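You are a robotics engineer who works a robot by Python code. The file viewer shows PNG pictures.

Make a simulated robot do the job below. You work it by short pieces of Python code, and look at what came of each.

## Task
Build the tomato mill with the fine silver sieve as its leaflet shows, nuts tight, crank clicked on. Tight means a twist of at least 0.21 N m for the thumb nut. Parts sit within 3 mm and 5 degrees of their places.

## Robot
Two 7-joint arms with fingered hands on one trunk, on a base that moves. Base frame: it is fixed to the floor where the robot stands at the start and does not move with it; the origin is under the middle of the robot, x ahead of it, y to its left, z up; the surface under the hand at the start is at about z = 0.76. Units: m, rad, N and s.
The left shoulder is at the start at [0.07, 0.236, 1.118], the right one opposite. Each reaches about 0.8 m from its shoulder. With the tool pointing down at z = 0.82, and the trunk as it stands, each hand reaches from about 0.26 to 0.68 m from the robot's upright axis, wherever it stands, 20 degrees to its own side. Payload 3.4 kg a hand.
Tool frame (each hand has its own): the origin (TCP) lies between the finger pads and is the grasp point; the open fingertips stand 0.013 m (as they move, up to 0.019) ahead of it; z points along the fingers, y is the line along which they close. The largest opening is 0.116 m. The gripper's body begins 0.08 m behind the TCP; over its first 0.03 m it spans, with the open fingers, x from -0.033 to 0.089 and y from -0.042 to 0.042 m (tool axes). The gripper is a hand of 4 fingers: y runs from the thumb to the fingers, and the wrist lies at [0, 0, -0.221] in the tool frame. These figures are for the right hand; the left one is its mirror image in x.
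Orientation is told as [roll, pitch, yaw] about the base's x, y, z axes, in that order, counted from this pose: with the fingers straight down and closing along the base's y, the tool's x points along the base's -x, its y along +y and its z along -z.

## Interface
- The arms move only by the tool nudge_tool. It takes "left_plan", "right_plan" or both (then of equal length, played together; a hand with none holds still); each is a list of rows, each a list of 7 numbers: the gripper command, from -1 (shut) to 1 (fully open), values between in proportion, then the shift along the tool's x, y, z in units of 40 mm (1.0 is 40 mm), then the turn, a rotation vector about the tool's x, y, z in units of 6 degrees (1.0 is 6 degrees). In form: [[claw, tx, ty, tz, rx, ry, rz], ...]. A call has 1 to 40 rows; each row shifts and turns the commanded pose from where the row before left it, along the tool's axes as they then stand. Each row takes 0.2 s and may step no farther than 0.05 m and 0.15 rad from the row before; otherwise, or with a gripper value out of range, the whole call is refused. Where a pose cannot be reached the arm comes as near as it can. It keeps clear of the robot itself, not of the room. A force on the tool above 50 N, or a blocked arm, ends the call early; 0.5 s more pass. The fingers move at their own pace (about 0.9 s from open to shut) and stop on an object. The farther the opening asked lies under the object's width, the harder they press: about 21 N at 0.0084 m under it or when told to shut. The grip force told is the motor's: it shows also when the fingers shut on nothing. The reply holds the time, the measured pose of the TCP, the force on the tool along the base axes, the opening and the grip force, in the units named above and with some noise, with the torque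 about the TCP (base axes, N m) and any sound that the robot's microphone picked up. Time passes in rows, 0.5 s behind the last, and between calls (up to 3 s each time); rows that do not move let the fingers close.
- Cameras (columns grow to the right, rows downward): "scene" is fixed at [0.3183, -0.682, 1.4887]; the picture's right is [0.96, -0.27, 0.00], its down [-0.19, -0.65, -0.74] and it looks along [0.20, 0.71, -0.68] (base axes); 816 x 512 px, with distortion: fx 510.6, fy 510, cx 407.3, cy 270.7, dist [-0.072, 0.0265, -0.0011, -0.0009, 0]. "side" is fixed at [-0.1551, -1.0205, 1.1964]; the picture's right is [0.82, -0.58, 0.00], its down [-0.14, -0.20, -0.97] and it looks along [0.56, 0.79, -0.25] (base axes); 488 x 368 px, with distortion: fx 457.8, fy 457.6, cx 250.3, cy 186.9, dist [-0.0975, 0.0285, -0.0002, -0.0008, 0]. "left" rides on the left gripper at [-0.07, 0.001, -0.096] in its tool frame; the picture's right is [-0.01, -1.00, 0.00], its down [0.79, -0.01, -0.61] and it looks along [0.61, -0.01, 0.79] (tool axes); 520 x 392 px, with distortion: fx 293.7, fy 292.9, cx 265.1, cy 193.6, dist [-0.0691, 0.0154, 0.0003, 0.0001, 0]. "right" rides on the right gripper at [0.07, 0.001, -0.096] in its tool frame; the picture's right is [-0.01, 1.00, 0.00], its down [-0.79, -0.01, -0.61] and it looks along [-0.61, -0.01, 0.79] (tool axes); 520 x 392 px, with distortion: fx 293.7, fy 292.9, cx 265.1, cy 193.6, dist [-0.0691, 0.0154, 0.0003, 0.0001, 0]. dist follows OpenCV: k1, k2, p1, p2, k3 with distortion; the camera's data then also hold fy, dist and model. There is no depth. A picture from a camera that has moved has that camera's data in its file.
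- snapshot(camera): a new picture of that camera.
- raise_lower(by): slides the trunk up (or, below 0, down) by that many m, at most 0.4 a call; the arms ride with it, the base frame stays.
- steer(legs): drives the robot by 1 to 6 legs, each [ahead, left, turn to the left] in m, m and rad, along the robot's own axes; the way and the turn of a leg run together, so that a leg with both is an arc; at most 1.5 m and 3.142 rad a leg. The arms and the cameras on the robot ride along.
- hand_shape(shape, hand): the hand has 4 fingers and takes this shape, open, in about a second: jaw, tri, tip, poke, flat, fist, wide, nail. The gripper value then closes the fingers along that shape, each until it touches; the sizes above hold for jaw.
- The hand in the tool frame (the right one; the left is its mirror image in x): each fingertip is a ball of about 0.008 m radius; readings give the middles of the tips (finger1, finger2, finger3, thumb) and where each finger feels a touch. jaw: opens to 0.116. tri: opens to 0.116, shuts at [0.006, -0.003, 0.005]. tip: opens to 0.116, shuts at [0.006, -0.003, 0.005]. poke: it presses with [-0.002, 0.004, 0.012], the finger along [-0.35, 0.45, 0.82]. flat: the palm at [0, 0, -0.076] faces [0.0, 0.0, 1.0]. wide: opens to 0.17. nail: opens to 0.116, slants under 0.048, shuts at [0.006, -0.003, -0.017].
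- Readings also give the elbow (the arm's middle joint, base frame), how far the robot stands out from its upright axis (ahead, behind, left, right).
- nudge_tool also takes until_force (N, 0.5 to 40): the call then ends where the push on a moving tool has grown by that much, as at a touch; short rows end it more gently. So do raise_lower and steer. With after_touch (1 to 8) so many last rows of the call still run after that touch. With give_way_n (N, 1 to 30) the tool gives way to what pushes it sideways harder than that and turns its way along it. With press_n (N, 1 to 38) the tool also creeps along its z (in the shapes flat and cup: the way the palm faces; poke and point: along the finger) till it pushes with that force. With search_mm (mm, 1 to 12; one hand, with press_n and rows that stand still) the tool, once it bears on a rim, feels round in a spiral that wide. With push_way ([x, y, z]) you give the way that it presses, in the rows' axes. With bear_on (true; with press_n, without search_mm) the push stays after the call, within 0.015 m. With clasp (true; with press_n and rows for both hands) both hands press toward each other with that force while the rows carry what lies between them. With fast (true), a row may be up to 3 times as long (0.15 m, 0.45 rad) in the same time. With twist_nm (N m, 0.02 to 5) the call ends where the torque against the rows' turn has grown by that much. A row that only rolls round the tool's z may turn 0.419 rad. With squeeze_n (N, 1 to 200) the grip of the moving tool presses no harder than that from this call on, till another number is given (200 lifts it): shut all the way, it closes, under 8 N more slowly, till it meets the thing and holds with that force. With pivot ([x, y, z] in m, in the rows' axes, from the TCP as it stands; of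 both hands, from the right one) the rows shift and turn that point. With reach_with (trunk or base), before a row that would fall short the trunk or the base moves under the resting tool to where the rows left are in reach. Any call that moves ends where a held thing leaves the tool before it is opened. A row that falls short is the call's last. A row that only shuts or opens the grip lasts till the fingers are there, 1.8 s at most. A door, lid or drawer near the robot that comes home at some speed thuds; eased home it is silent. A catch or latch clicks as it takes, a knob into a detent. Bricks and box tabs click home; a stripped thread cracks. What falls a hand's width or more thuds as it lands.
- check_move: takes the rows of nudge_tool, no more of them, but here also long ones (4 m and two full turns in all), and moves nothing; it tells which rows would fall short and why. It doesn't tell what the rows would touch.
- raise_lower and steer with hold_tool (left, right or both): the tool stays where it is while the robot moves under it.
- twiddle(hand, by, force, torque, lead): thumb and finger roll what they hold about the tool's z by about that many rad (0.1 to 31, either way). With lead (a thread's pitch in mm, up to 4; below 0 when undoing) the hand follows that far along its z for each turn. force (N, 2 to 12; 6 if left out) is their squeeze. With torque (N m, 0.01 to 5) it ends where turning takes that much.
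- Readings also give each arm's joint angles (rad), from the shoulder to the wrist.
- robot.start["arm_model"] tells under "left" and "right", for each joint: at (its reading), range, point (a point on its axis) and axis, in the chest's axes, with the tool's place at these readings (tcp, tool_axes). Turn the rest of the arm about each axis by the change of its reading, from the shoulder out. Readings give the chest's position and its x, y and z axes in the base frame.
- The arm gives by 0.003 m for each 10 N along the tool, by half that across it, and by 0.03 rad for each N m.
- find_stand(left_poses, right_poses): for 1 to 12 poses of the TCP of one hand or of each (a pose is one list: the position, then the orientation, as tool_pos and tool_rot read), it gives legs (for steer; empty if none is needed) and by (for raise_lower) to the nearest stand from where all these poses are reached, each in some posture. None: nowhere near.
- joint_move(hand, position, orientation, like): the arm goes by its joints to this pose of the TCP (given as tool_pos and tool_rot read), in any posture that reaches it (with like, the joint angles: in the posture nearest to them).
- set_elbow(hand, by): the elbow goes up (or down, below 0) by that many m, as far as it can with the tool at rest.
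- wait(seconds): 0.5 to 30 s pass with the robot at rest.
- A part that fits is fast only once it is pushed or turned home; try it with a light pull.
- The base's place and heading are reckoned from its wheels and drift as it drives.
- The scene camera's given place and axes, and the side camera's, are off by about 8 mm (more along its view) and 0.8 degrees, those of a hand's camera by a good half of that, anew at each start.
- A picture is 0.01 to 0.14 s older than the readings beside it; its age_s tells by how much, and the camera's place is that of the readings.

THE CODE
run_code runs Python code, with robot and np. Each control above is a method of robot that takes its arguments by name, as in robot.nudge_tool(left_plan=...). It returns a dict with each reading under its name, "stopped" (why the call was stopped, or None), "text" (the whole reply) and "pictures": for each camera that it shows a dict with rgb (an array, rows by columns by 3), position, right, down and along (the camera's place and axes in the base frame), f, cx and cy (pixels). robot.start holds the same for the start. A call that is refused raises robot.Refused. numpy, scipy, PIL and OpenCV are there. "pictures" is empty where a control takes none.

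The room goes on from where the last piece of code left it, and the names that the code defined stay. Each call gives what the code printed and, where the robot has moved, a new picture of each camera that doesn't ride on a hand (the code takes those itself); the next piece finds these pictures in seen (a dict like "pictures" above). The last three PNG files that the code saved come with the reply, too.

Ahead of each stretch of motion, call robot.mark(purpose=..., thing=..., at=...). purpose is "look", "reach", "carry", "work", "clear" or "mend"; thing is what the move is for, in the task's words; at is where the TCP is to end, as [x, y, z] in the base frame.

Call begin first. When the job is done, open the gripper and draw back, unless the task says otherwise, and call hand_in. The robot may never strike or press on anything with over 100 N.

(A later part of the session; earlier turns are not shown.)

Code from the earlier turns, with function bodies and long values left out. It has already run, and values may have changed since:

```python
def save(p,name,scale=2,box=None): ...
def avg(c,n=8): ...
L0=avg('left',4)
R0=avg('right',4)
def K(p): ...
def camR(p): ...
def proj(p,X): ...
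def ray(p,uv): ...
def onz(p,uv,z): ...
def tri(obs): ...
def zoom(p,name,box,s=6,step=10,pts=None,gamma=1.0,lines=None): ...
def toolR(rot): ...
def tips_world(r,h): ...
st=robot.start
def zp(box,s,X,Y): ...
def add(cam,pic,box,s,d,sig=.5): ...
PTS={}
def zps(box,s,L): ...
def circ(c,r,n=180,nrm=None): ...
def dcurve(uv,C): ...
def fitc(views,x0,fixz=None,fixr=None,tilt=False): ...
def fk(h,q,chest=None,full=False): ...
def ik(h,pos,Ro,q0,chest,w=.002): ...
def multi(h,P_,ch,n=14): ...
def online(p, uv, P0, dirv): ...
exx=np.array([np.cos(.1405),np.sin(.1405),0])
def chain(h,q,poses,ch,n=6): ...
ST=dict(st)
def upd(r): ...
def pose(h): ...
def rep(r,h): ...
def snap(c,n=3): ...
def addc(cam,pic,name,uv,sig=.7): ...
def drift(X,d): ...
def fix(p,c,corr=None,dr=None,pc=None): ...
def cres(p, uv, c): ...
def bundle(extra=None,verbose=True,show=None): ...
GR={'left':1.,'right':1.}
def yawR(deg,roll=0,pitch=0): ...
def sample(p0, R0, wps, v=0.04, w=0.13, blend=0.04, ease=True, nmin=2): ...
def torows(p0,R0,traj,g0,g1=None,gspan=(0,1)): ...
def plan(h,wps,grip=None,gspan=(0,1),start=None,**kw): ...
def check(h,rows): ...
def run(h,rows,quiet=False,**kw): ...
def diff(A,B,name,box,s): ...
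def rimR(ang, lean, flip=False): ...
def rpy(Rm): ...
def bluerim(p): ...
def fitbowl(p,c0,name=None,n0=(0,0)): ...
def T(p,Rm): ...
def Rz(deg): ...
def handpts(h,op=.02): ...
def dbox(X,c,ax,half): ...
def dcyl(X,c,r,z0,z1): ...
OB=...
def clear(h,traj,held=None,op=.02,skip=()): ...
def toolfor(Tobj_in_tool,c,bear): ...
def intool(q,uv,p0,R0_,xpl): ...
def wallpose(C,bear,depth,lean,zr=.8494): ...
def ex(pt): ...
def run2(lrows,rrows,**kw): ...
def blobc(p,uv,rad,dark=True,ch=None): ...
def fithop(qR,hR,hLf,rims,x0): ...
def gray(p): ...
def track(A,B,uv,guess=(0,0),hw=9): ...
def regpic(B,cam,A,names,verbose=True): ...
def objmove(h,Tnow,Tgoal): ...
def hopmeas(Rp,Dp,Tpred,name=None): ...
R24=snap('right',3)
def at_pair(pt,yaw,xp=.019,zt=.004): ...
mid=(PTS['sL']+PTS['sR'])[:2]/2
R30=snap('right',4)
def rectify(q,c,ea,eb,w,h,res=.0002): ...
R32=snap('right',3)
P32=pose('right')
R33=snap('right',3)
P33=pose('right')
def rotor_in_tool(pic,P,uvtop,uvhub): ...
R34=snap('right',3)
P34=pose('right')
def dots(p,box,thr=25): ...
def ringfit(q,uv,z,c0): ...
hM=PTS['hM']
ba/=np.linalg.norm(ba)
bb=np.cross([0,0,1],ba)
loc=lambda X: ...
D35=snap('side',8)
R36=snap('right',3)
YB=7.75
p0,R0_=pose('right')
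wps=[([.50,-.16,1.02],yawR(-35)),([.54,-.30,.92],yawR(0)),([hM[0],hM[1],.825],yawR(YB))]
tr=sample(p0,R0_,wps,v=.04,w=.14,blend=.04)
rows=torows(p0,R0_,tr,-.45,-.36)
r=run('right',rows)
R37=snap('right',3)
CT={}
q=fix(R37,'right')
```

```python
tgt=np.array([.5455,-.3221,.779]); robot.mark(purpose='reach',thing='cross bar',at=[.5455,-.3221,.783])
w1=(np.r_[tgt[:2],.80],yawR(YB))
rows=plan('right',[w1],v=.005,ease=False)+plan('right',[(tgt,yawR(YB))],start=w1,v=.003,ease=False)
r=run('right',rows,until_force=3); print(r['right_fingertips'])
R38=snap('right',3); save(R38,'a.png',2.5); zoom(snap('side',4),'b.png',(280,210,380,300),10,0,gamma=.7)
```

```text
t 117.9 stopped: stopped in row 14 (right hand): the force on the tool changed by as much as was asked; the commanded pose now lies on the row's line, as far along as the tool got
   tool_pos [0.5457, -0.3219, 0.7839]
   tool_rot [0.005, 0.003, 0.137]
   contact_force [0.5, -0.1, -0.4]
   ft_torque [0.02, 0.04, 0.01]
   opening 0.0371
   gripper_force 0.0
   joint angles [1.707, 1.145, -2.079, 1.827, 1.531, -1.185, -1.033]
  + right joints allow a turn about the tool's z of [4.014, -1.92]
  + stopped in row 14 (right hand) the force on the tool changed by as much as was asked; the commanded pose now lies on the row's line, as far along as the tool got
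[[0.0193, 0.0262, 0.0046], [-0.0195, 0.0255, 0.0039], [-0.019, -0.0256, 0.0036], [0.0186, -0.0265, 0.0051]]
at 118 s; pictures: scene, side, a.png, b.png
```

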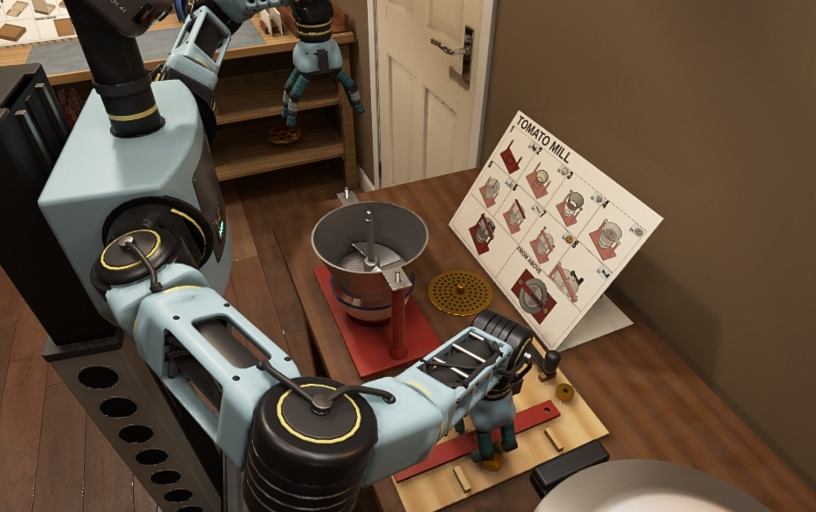

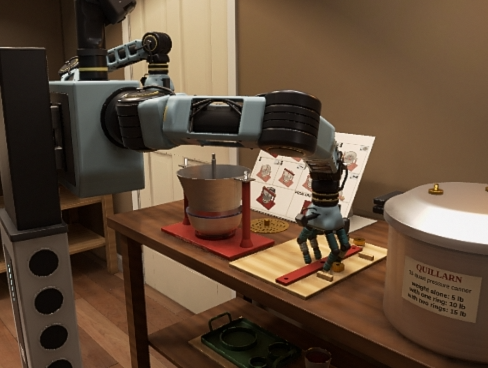

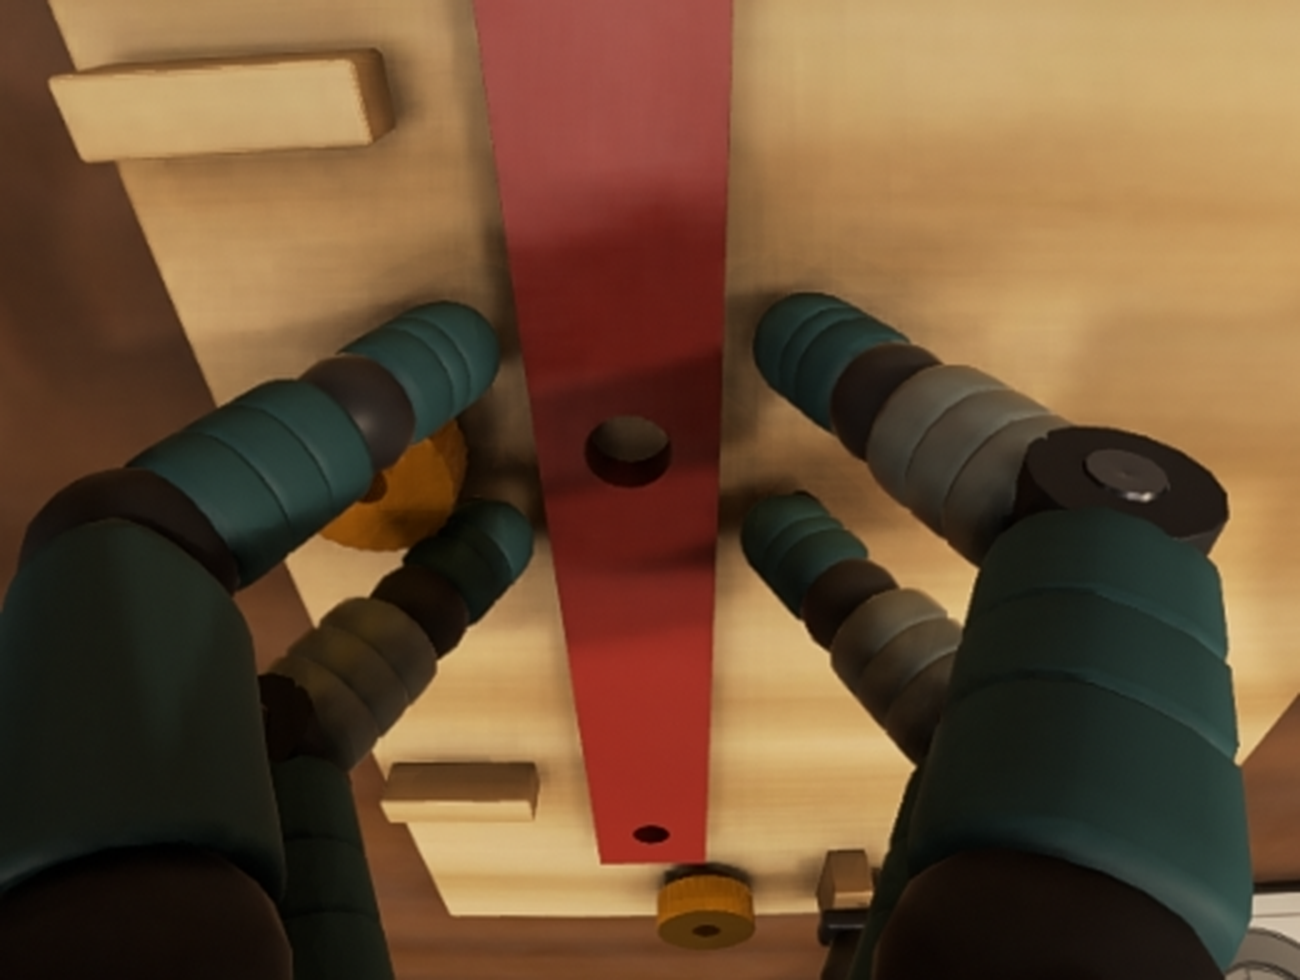

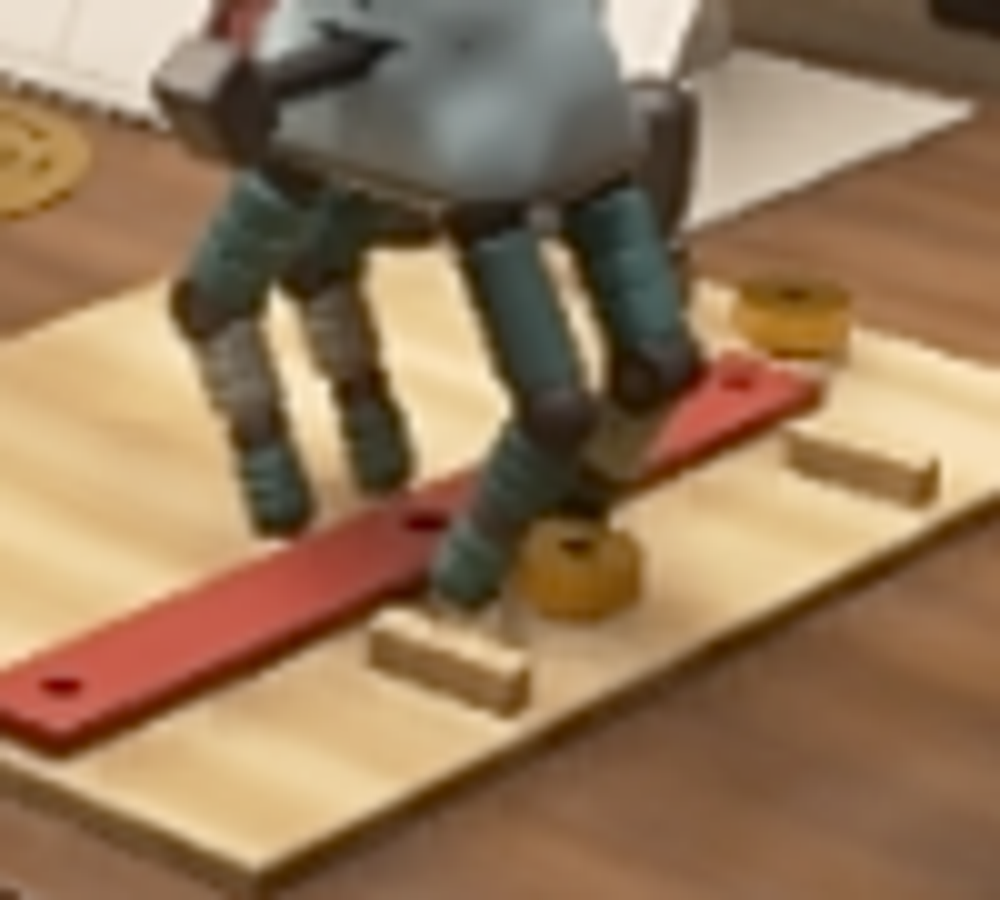

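```python
r=run('right',[[-.36,0,0,0,0,0,0]]*2+[[-1,0,0,0,0,0,0]]*4,press_n=4,squeeze_n=16); print(r['right_fingertips'])
R39=snap('right',3); save(R39,'a.png',2)
```

```text
t 119.7 stopped: None
   tool_pos [0.5449, -0.3208, 0.7866]
   tool_rot [0.002, -0.001, 0.138]
   contact_force [0.9, -1.2, 10.7]
   ft_torque [-0.03, -0.08, 0.0]
   opening 0.0233
   gripper_force 15.0
   joint angles [1.709, 1.145, -2.073, 1.824, 1.531, -1.187, -1.037]
  + left_mean force [0.24, 0.08, 0.01]
  + right_mean force [0.06, -0.2, 4.79]
  + right_touch [[0.019, 0.0138, 0.0119], [-0.0187, 0.0138, 0.0105], [-0.0192, -0.0147, 0.0111], [0.0198, -0.015, 0.0104]]
  + right joints allow a turn about the tool's z of [4.014, -1.92]
[[0.0192, 0.0124, 0.0021], [-0.0188, 0.0138, 0.0022], [-0.0183, -0.0141, 0.0024], [0.0195, -0.0154, 0.0024]]
at 120 s; pictures: scene, side, a.png
```

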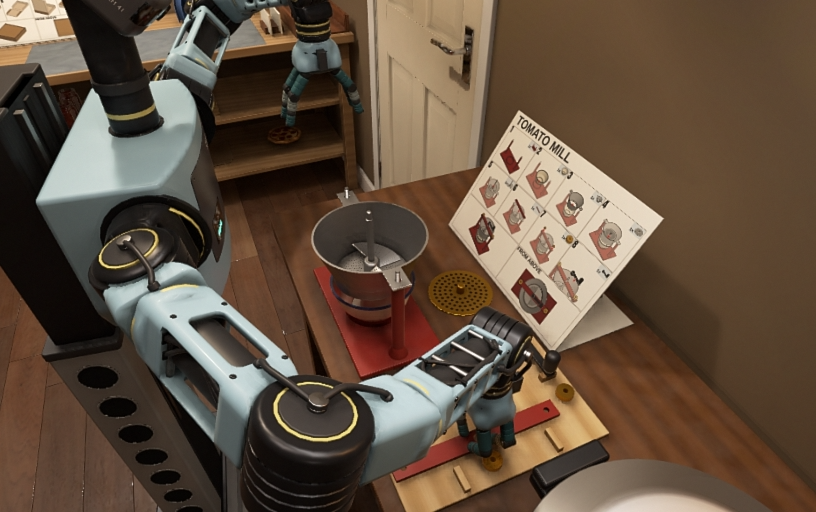

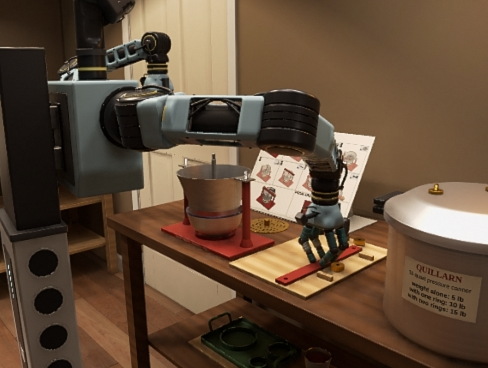

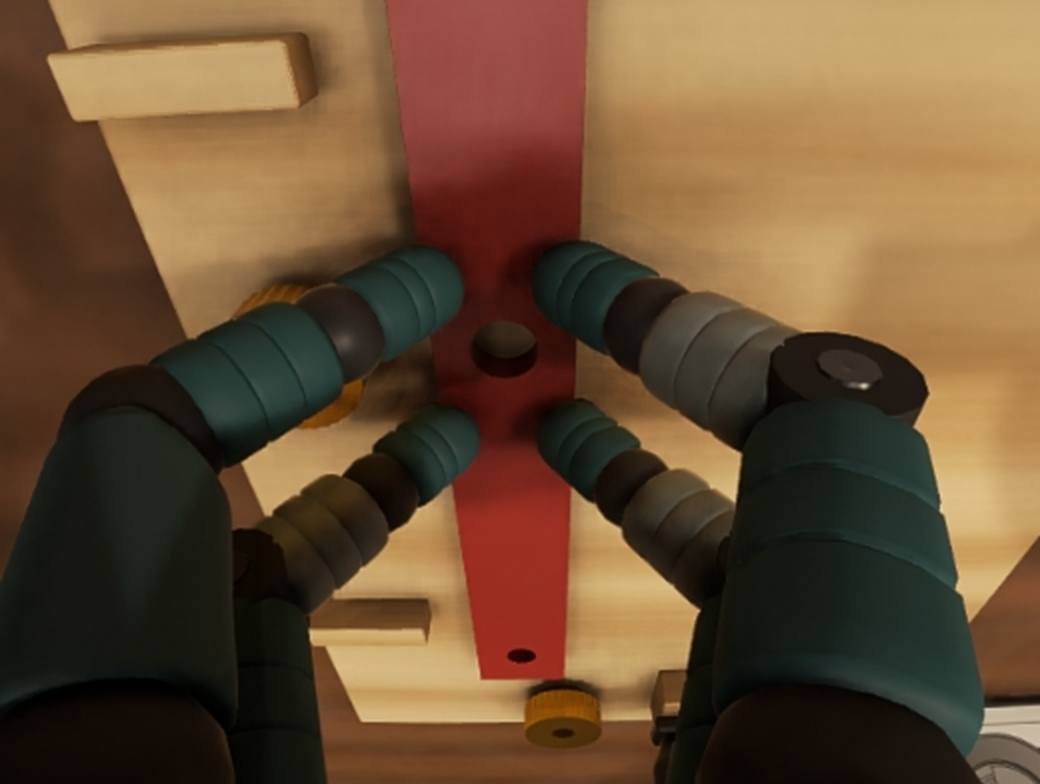

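```python
q=fix(R38,'right'); print('far block',loc(onz(q,zps((0,0),2.5,[(535,800),(535,820)]),.778)))
p0,R0_=pose('right'); gb=np.array([.5455,-.3224,0])+.046*ba
robot.mark(purpose='mend',thing='cross bar',at=[gb[0],gb[1],.81])
w0=(p0+[0,0,.008],R0_)
rows=plan('right',[w0],ease=False,nmin=1); GR['right']=-1
rows=[[-.7]+rows[0][1:]]
GR['right']=-.7
rows+=plan('right',[(p0+[.004,0,.022],R0_),([gb[0],gb[1],.812],yawR(YB))],start=w0,grip=-.3,v=.02,blend=.01,ease=False)
r=run('right',rows)
r=upd(robot.hand_shape(shape='nail',hand='right')); GR['right']=1.; print(r['right_fingertips'],r['right_opening'])
R40=snap('right',3); save(R40,'a.png',2)
```

```text
far block [[ 0.1056 -0.0285  0.0013]
 [ 0.1156 -0.0298  0.0013]]
t 121.2 stopped: None
   tool_pos [0.5913, -0.3169, 0.8066]
   tool_rot [-0.003, 0.004, 0.136]
   contact_force [0.0, -0.1, -0.5]
   ft_torque [0.01, 0.02, 0.03]
   opening 0.042
   gripper_force 0.0
   joint angles [1.7, 1.014, -2.005, 1.635, 1.616, -1.246, -1.108]
  + right joints allow a turn about the tool's z of [4.014, -1.745]
[[0.0188, 0.0644, 0.0048], [-0.0192, 0.064, 0.0053], [-0.0189, -0.0639, 0.0044], [0.0188, -0.0649, 0.0054]] 0.1146
at 122 s; pictures: scene, side, a.png
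```

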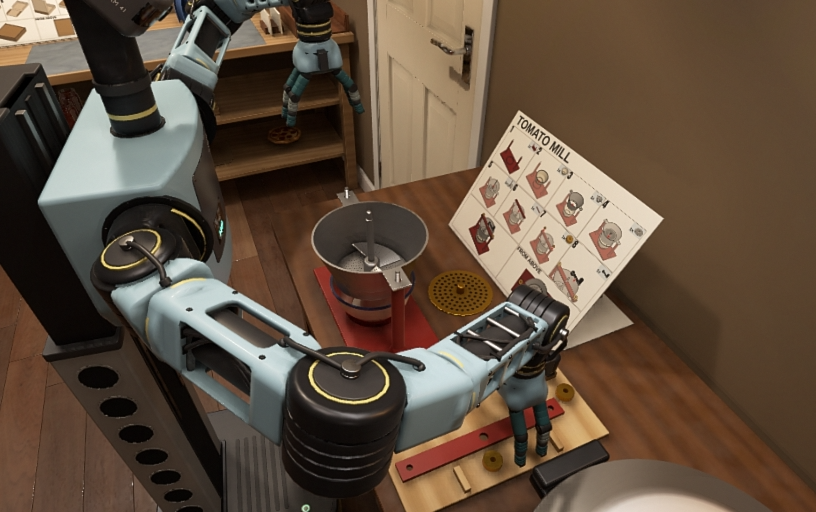

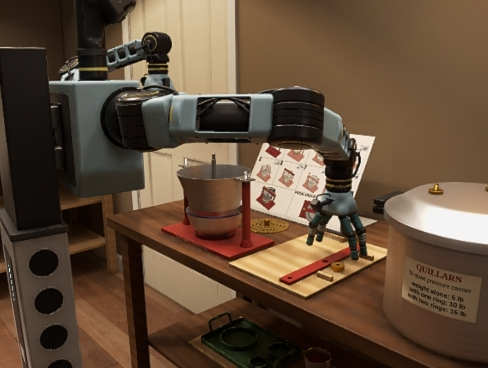

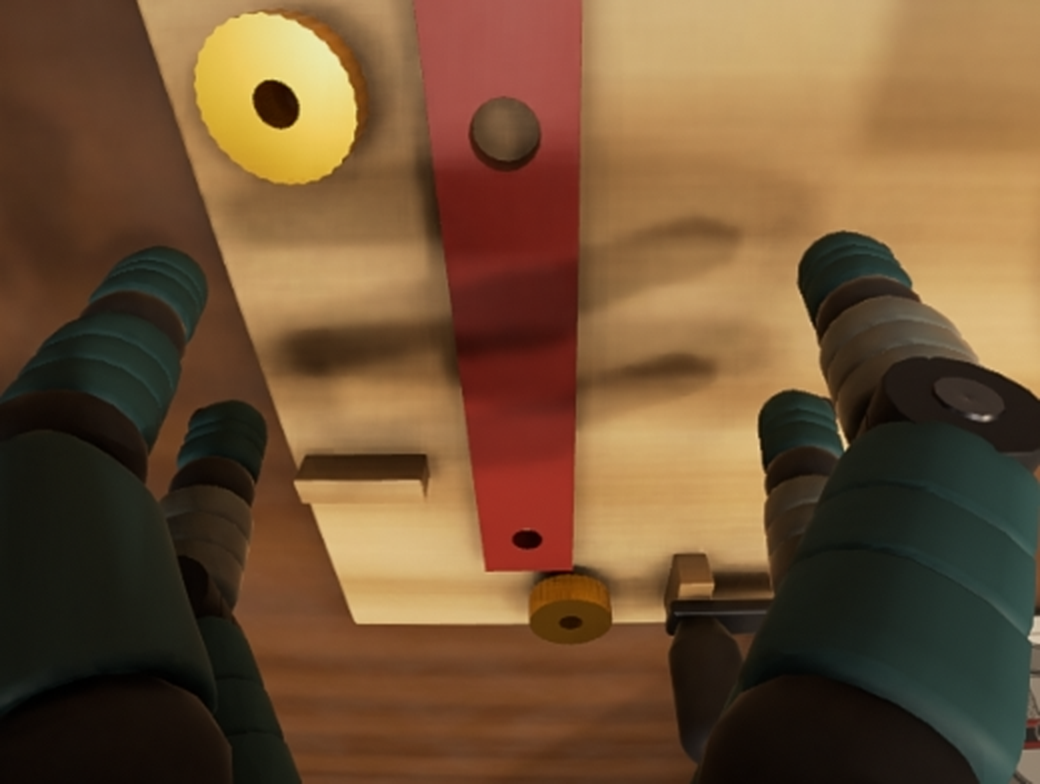

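```python
q=fix(R40,'right'); H=onz(q,zps((0,0),2,[(505,133),(527,539)]),.7765); print(H,np.linalg.norm(H[1]-H[0]))
n1=onz(q,zp((0,0),2,276,104),.785); n2=onz(q,zp((0,0),2,570,622),.785); print(n1,n2, 'nut dia',np.linalg.norm(np.diff(onz(q,zps((0,0),2,[(195,85),(357,112)]),.785),axis=0)),'hole',np.linalg.norm(np.diff(onz(q,zps((0,0),2,[(470,133),(541,133)]),.7765),axis=0)),np.linalg.norm(np.diff(onz(q,zps((0,0),2,[(253,102),(299,106)]),.785),axis=0)))
ba=(H[1]-H[0])/np.linalg.norm(H[1]-H[0]); YB=np.degrees(np.arctan2(ba[1],ba[0])); bb=np.cross([0,0,1],ba); hM=H[0]; print(YB,loc(n1))
off=loc(n1)[0,0]+.045; gb=hM+off*ba; print(off,gb)
robot.mark(purpose='reach',thing='cross bar',at=[gb[0],gb[1],.789])
rows=plan('right',[([gb[0],gb[1],.803],yawR(YB))],grip=-.31,ease=False,nmin=3)
r=run('right',rows); print(r['right_fingertips'])
R41=snap('right',3); save(R41,'a.png',2); zoom(snap('side',4),'b.png',(290,200,390,290),10,0,gamma=.7)
```

```text
[[ 0.5528 -0.322   0.7765]
 [ 0.6761 -0.3034  0.7765]] 0.1246348240198216
[ 0.5502 -0.3637  0.785 ] [ 0.7091 -0.2844  0.785 ] nut dia 0.02924174241926138 hole 0.014077007408217901 0.008398641631095693
8.563480236042986 [[-0.0088 -0.0409  0.0085]]
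0.03618394679134232 [ 0.5886 -0.3166  0.7765]
t 123.2 stopped: None
   tool_pos [0.5879, -0.3167, 0.8035]
   tool_rot [0.002, -0.001, 0.147]
   contact_force [0.7, -0.4, 0.1]
   ft_torque [0.02, 0.01, 0.0]
   opening 0.0487
   gripper_force 0.1
   joint angles [1.693, 1.026, -2.005, 1.653, 1.609, -1.234, -1.112]
  + right joints allow a turn about the tool's z of [4.014, -1.745]
[[0.0189, 0.0284, -0.0131], [-0.019, 0.0306, -0.0101], [-0.0189, -0.0289, -0.0123], [0.0187, -0.0283, -0.0139]]
at 123 s; pictures: scene, side, a.png, b.png
```

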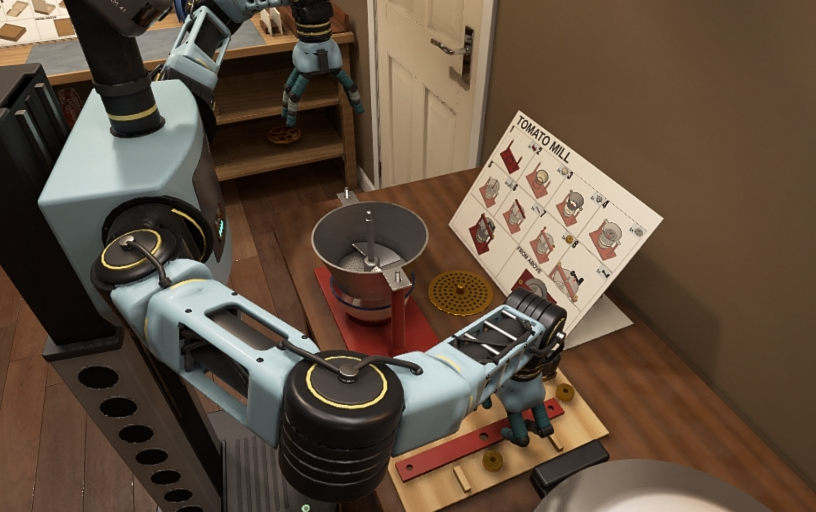

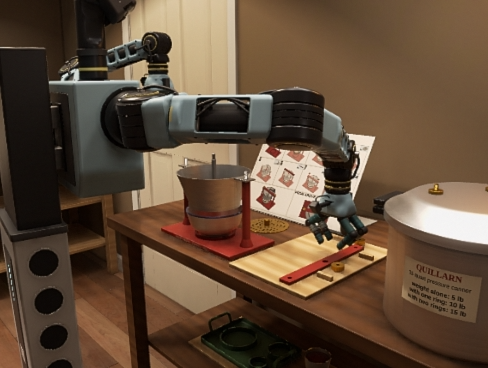

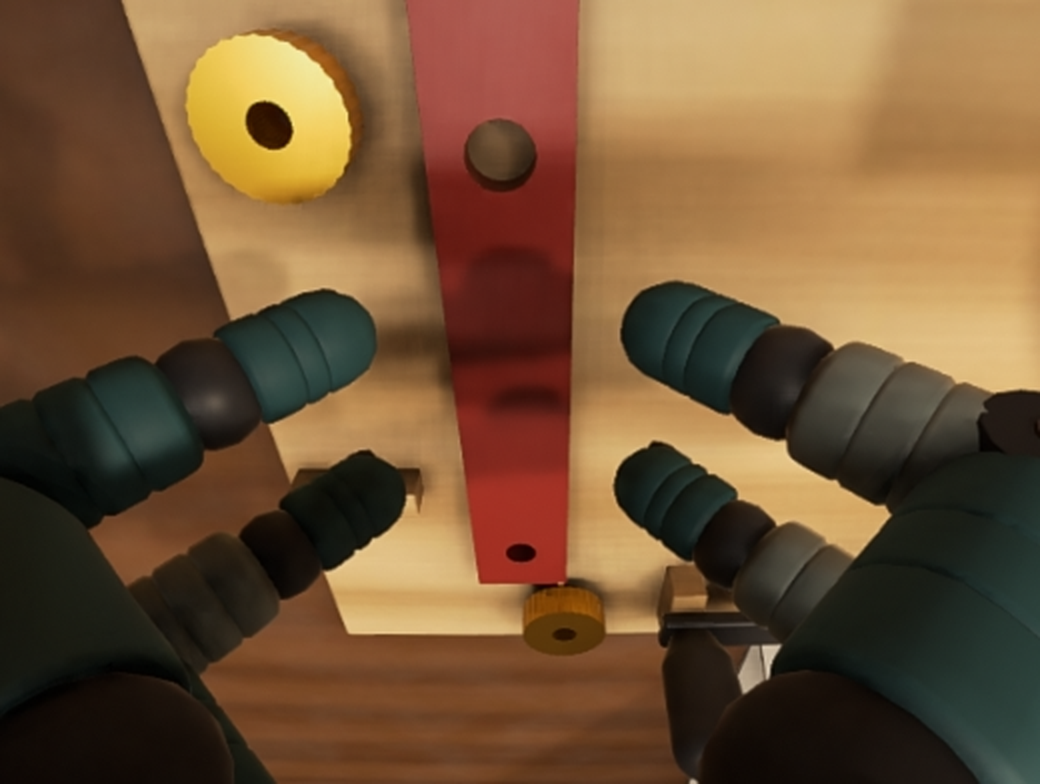

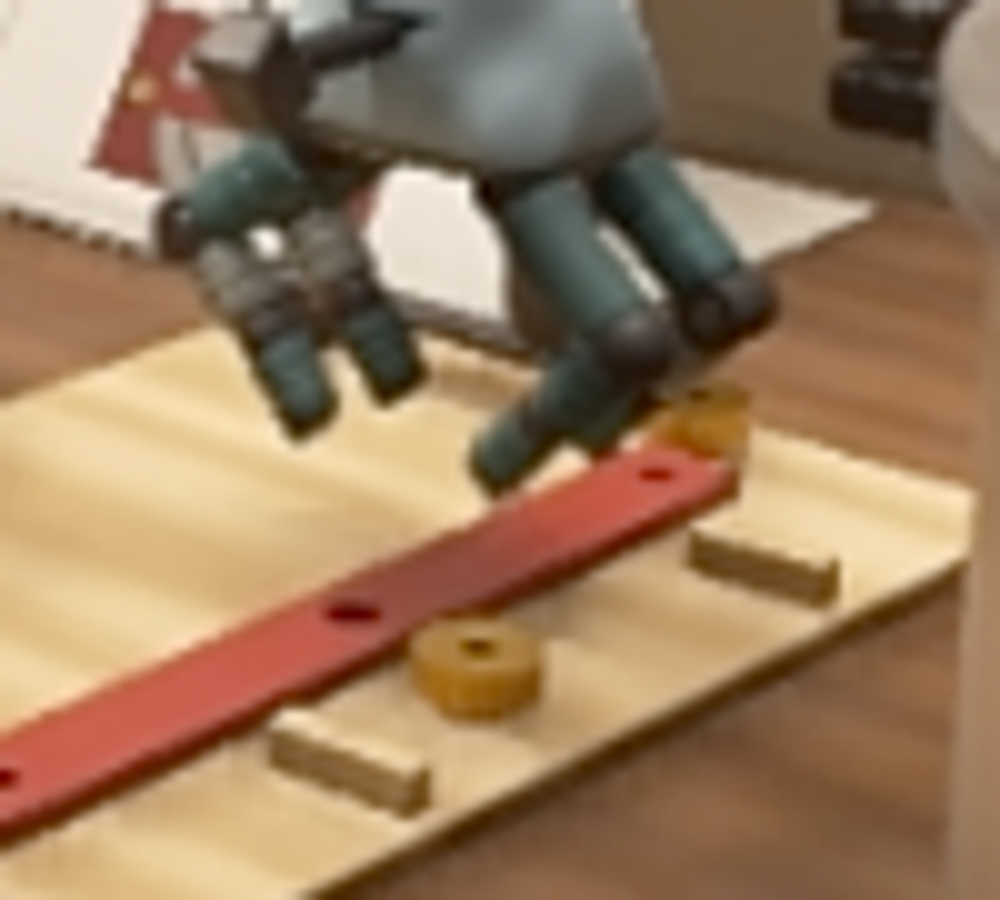

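```python
p0,R0_=pose('right'); robot.mark(purpose='reach',thing='cross bar',at=[gb[0],gb[1],.765])
r=run('right',plan('right',[([gb[0],gb[1],.7725],yawR(YB))],v=.012),quiet=True); print(r['right_tool_pos'],r['right_fingertips'],r['right_opening'],r.get('right_touch'))
r=run('right',[[-.31,0,0,0,0,0,0]]*5,press_n=3); print(r['right_fingertips'])
R42=snap('right',2); save(R42,'a.png',2)
```

```text
[0.5893, -0.3171, 0.7736] [[0.0196, 0.0263, -0.0159], [-0.0191, 0.026, -0.016], [-0.0187, -0.0263, -0.0156], [0.0186, -0.0261, -0.0165]] 0.0398 None
t 126.2 stopped: None
   tool_pos [0.5914, -0.316, 0.7671]
   tool_rot [0.002, 0.002, 0.154]
   contact_force [-0.2, -0.3, 0.0]
   ft_torque [-0.03, -0.02, -0.01]
   opening 0.0398
   gripper_force 0.0
   joint angles [1.623, 0.981, -2.04, 1.593, 1.593, -1.143, -1.126]
  + left_mean force [-0.25, 0.24, 0.01]
  + right_mean force [-0.16, -0.19, -0.14]
  + right joints allow a turn about the tool's z of [4.014, -1.745]
[[0.0196, 0.0263, -0.0159], [-0.0191, 0.026, -0.016], [-0.0187, -0.0263, -0.0156], [0.0186, -0.0261, -0.0165]]
at 126 s; pictures: scene, side, a.png
```

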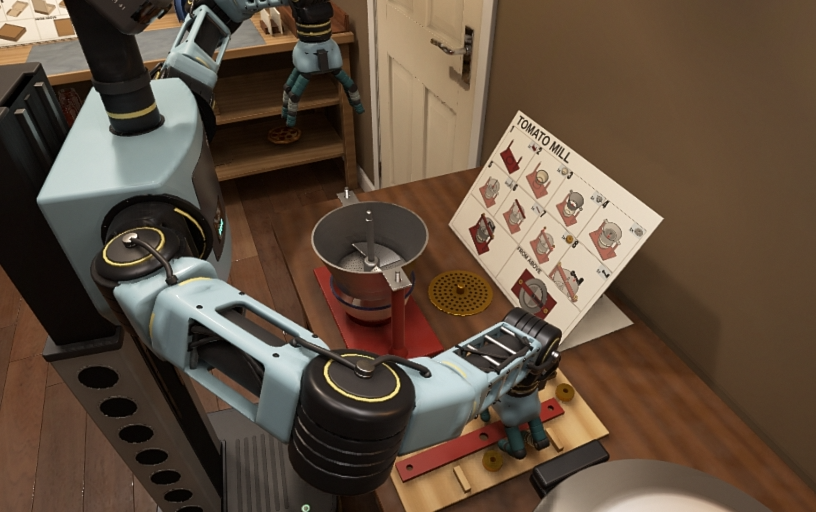

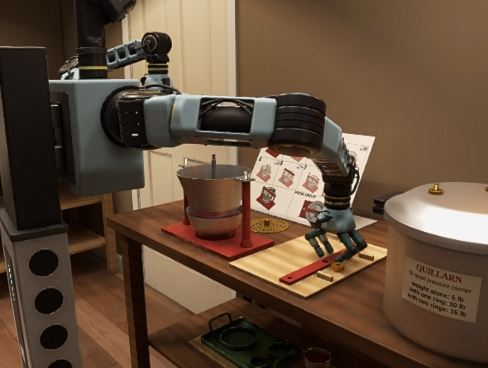

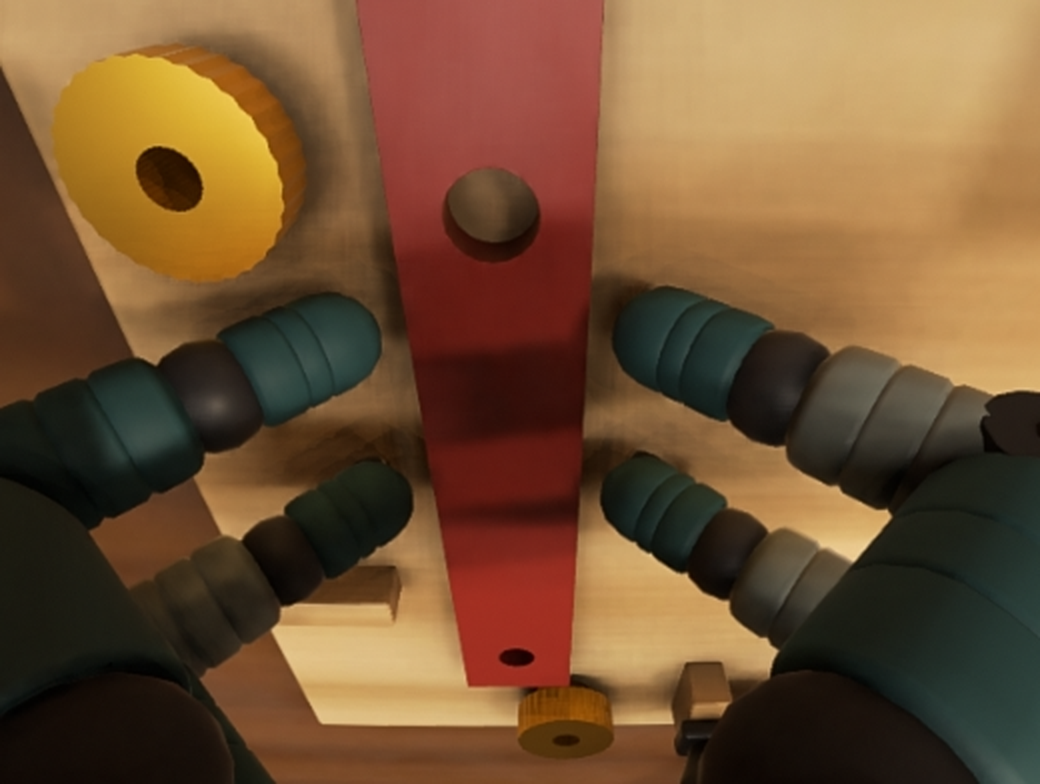

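```python
r=run('right',[[-.31,0,0,0,0,0,0]]*6,press_n=3); print(r['right_fingertips'])
if r.get('right_touch') and r['right_contact_force'][2]>1.2:
    r=run('right',[[-1,0,0,0,0,0,0]]*4,press_n=3,squeeze_n=5); print(r['right_fingertips'])
R43=snap('right',2); save(R43,'a.png',2); zoom(snap('side',4),'b.png',(290,200,390,290),10,0,gamma=.7)
```

```text
t 127.5 stopped: None
   tool_pos [0.5889, -0.3169, 0.7644]
   tool_rot [0.002, 0.0, 0.154]
   contact_force [-1.0, 0.5, 2.6]
   ft_torque [-0.04, 0.02, 0.0]
   opening 0.0395
   gripper_force 0.1
   joint angles [1.613, 0.977, -2.04, 1.588, 1.59, -1.133, -1.126]
  + left_mean force [0.14, 0.12, 0.18]
  + right_mean force [-0.12, 0.2, 0.3]
  + right_touch [None, [-0.019, 0.0246, -0.0065], None, [0.0188, -0.0244, -0.0058]]
  + right joints allow a turn about the tool's z of [4.014, -1.745]
[[0.0196, 0.0263, -0.0159], [-0.0191, 0.026, -0.016], [-0.0187, -0.0263, -0.0156], [0.0186, -0.0261, -0.0165]]
t 128.8 stopped: None
   tool_pos [0.5894, -0.3165, 0.7636]
   tool_rot [0.002, 0.002, 0.154]
   contact_force [0.8, -0.5, 0.7]
   ft_torque [-0.01, 0.01, 0.0]
   opening 0.0252
   gripper_force 5.0
   joint angles [1.609, 0.976, -2.04, 1.587, 1.59, -1.131, -1.126]
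  + left_mean force [0.07, 0.11, 0.14]
  + right_mean force [-0.08, -0.3, 1.6]
  + right_touch [[0.0198, 0.0151, -0.0157], [-0.0194, 0.0149, -0.015], [-0.0187, -0.0152, -0.0168], [0.0194, -0.0154, -0.016]]
  + right joints allow a turn about the tool's z of [4.014, -1.745]
[[0.0189, 0.0206, -0.0167], [-0.0189, 0.0211, -0.0168], [-0.0193, -0.0212, -0.0169], [0.019, -0.0205, -0.0175]]
at 129 s; pictures: scene, side, a.png, b.png
```

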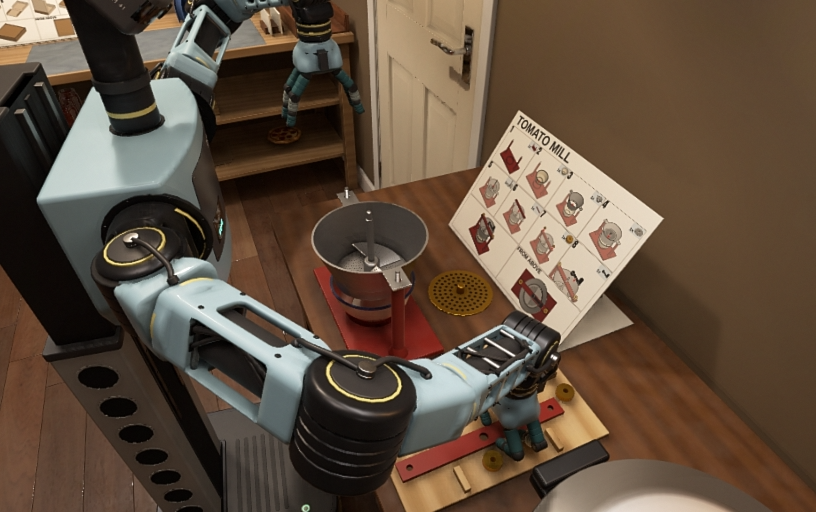

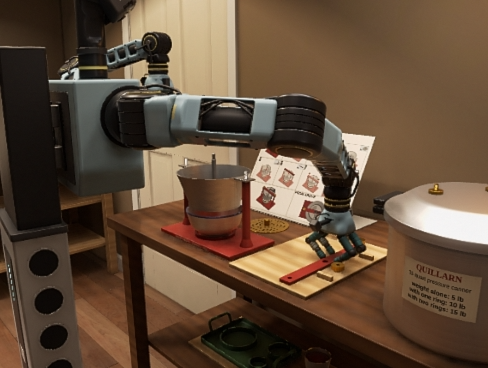

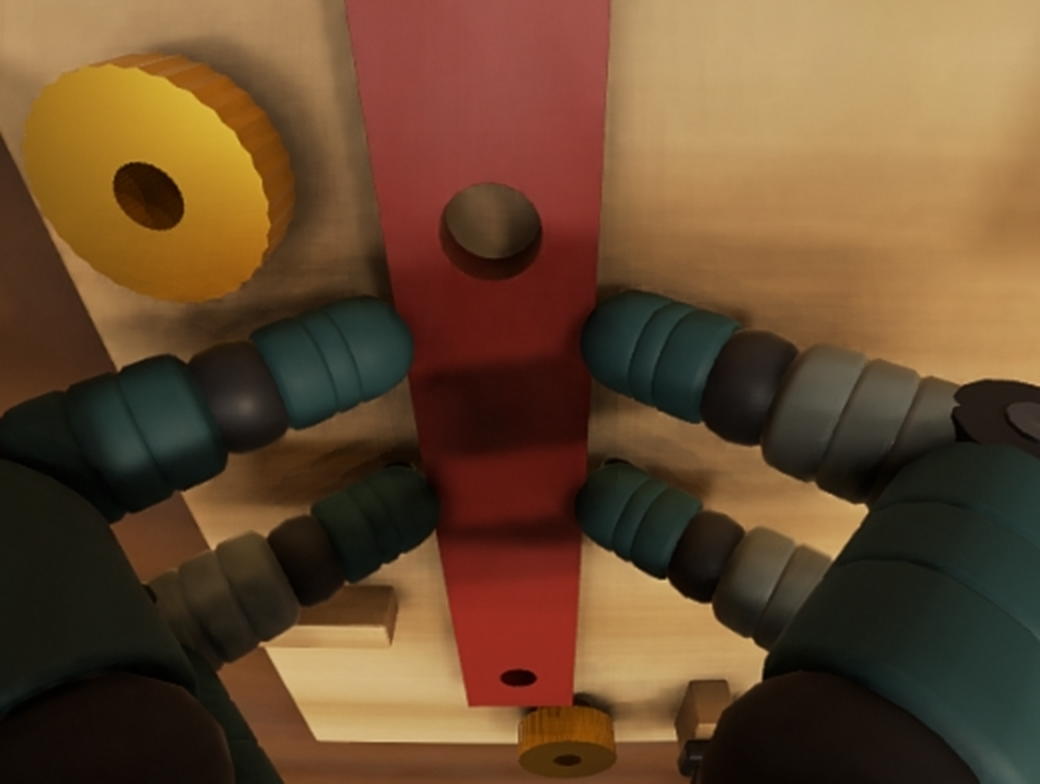

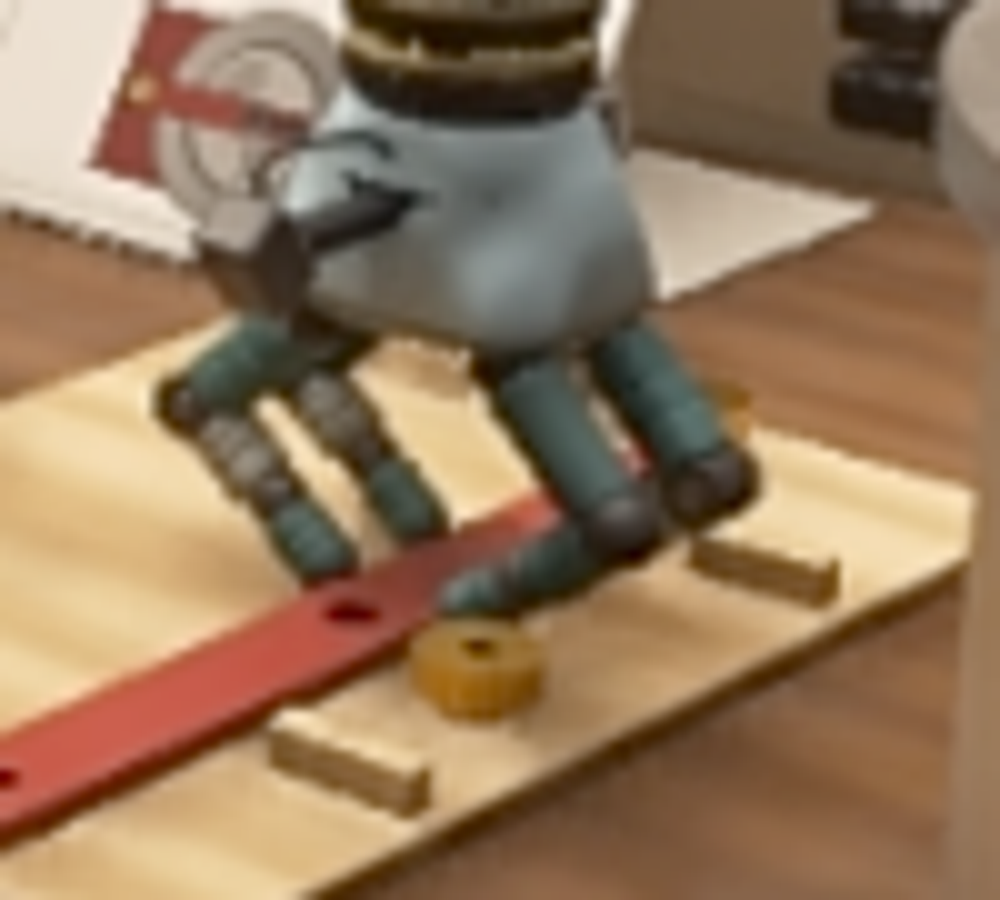

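```python
p0,R0_=pose('right'); robot.mark(purpose='carry',thing='cross bar',at=(p0+[0,0,.016]).tolist())
r=run('right',[[-1,0,0,-.1,0,0,0],[-1,0,0,-.15,0,0,0],[-1,0,0,-.15,0,0,0],[-1,0,0,0,0,0,0],[-1,0,0,0,0,0,0]]); print(r['right_fingertips'])
R44=snap('right',2); save(R44,'a.png',2); zoom(snap('side',4),'b.png',(270,200,390,300),9,0,gamma=.7)
```

```text
t 130.0 stopped: stopped in row 4 (right hand): the held thing left the tool; the commanded pose is now the measured one
   tool_pos [0.5902, -0.3164, 0.7706]
   tool_rot [0.003, 0.002, 0.154]
   contact_force [-0.2, 0.1, 0.4]
   ft_torque [0.0, 0.04, 0.02]
   opening 0.0167
   gripper_force 5.3
   joint angles [1.62, 0.986, -2.026, 1.597, 1.59, -1.154, -1.126]
  + right joints allow a turn about the tool's z of [4.014, -1.745]
  + stopped in row 4 (right hand) the held thing left the tool; the commanded pose is now the measured one
[[0.019, 0.0138, -0.0202], [-0.019, 0.0136, -0.0202], [-0.0191, -0.0143, -0.0197], [0.0186, -0.0145, -0.0186]]
at 131 s; pictures: scene, side, a.png, b.png
```

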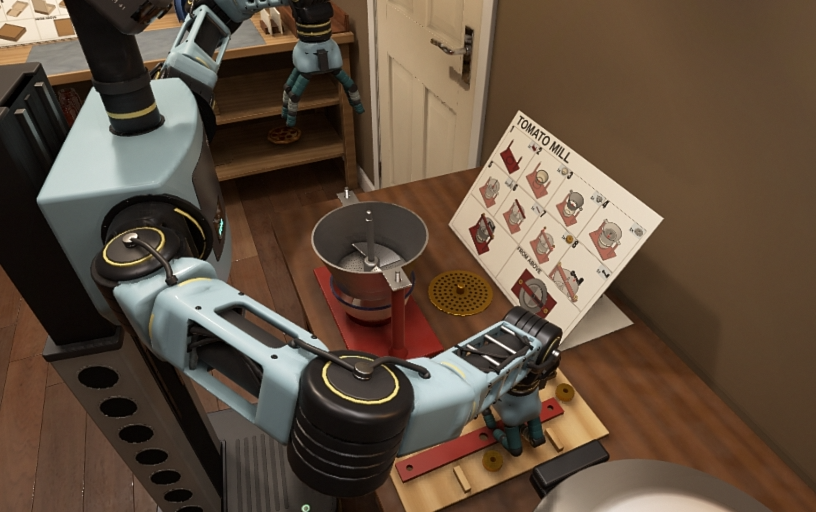

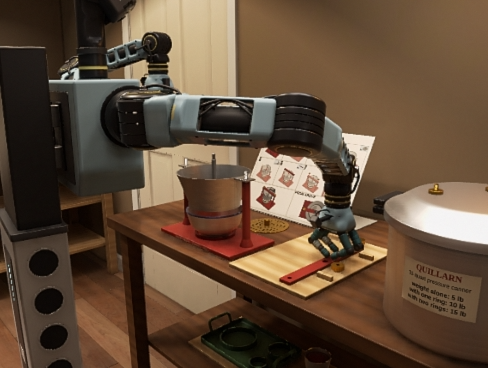

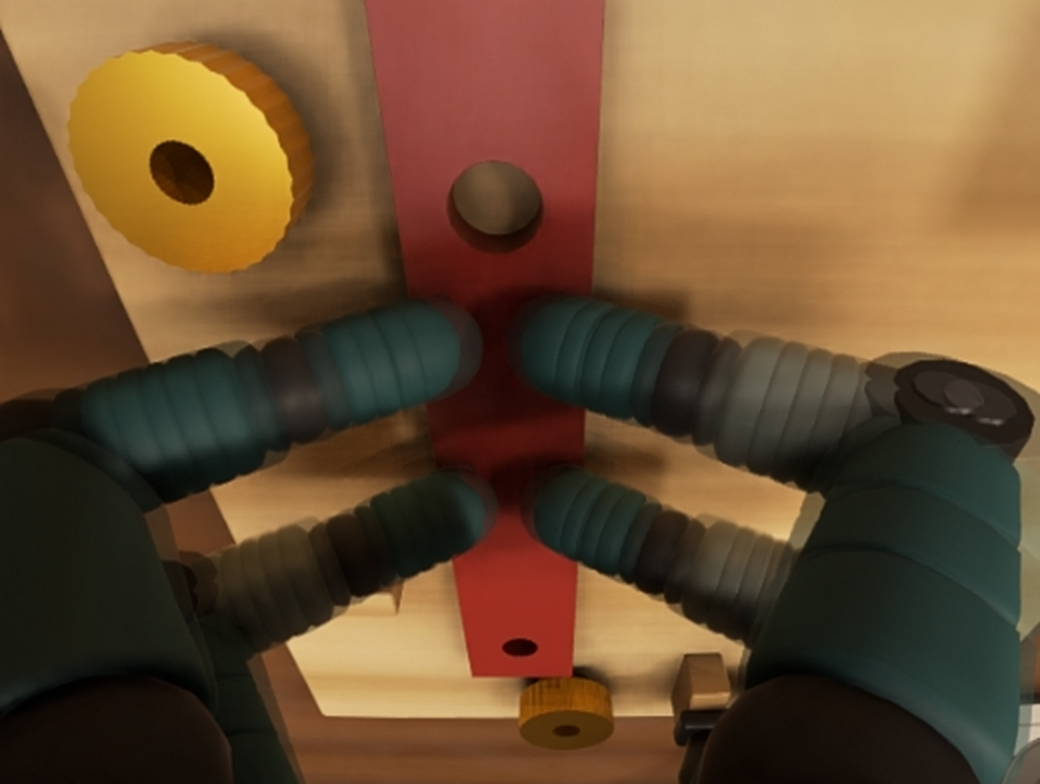

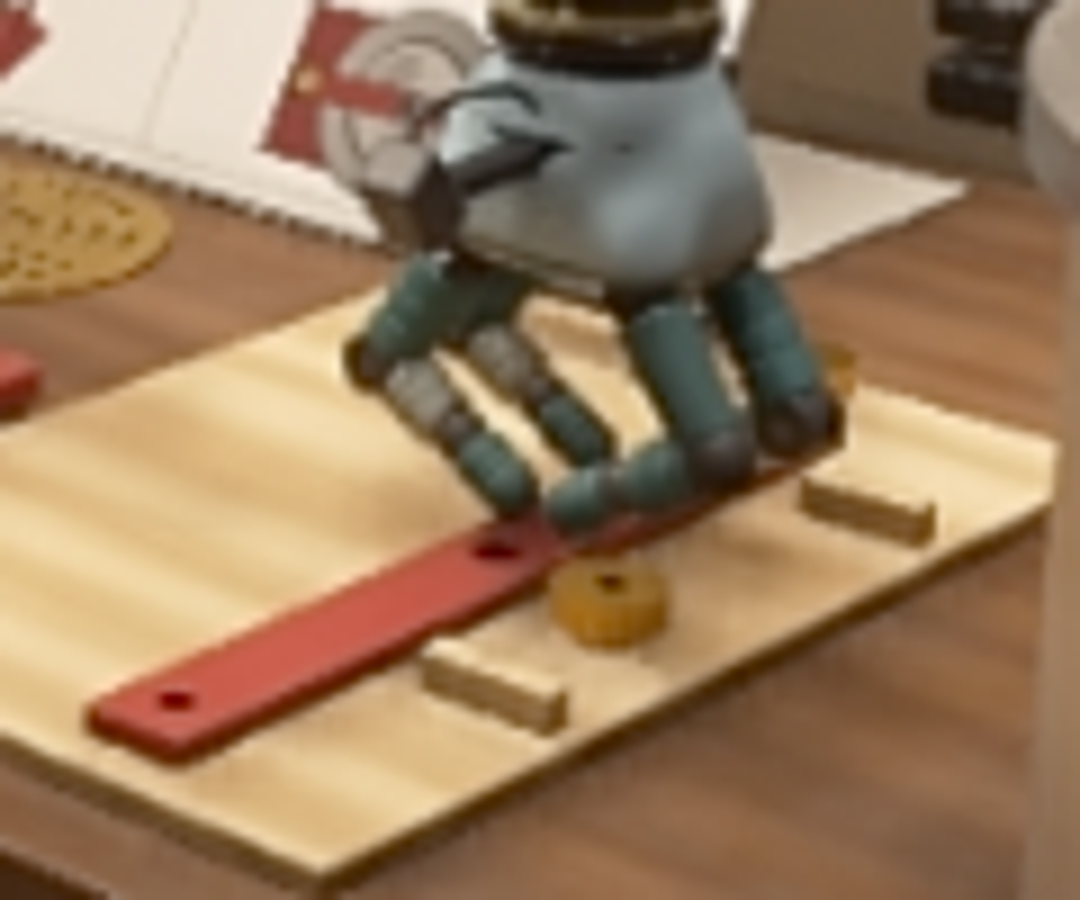

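```python
R45=snap('right',3); q=fix(R45,'right'); save(R45,'a.png',2)
hM1=blobc(R45,zp((0,0),2,495,207),30,dark=False,ch=1)
H=onz(q,zps((0,0),2,[(495,206),(520,648)]),.778); print(H,np.linalg.norm(H[1]-H[0]))
ba=(H[1]-H[0])/np.linalg.norm(H[1]-H[0]); YB=np.degrees(np.arctan2(ba[1],ba[0])); bb=np.cross([0,0,1],ba); hM=H[0]; print(YB)
eN=PTS['bNL']; cf=hM+.035*bb; s_=((cf-eN)[:2]@exx[:2]-.017)/(ba[:2]@exx[:2]); cf=cf-s_*ba; print(s_,cf)
p0,R0_=pose('right'); d=cf-hM; g2=cf-.048*ba
wps=[(np.r_[(p0+d)[:2],.765],R0_),(np.r_[(p0+d)[:2],.785],R0_),(np.r_[g2[:2],.785],R0_),(np.r_[g2[:2],.758],R0_),(np.r_[g2[:2],.86],R0_)]
check('right',plan('right',wps)); chain('right',np.array(ST['right_joint angles']),[list(a)+list(rpy(b)) for a,b in wps],np.array(ST['chest position']),3)
```

```text
[[ 0.553  -0.3222  0.778 ]
 [ 0.6746 -0.3034  0.778 ]] 0.12303321251537357
8.798714082347898
0.13410722359405008 [ 0.4152 -0.3081  0.778 ]
check: right hand would fall short: row 10, 11, 12 (row 10: joint 4 at its end (1 is at the shoulder); short by 0.019 m and 0.0 rad; the last pose is in reach with the trunk moved by 0.1 m; with reach_with the robot looks for a place from which the rows are in reach)
right fingertips at the last pose, as now bent (base frame): [[0.347, -0.31, 0.877], [0.384, -0.304, 0.878], [0.387, -0.322, 0.878], [0.35, -0.329, 0.878]]
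[ 0.45 -0.3   0.76  0.    0.    0.15] [ 1.64  1.35 -2.12  2.17  1.31 -1.17 -0.86] err 0.0 [ 0.25 -0.5   1.11]
[ 0.45 -0.3   0.78  0.    0.    0.15] [ 1.68  1.38 -2.09  2.2   1.34 -1.23 -0.87] err 0.0 [ 0.25 -0.5   1.11]
[ 0.37 -0.32  0.78  0.    0.    0.15] [ 1.63  1.72 -2.13  2.48  1.17 -1.28 -0.9 ] err 0.0 [ 0.15 -0.51  1.1 ]
[ 0.37 -0.32  0.76  0.    0.    0.15] [ 1.59  1.66 -2.19  2.43  1.1  -1.19 -0.87] err 0.0 [ 0.17 -0.51  1.1 ]
[ 0.37 -0.32  0.86  0.    0.    0.15] [ 1.86  1.77 -2.02  2.49  1.46 -1.54 -0.98] err 9.3 [ 0.15 -0.51  1.1 ]
at 131 s; pictures: scene, side, a.png
```

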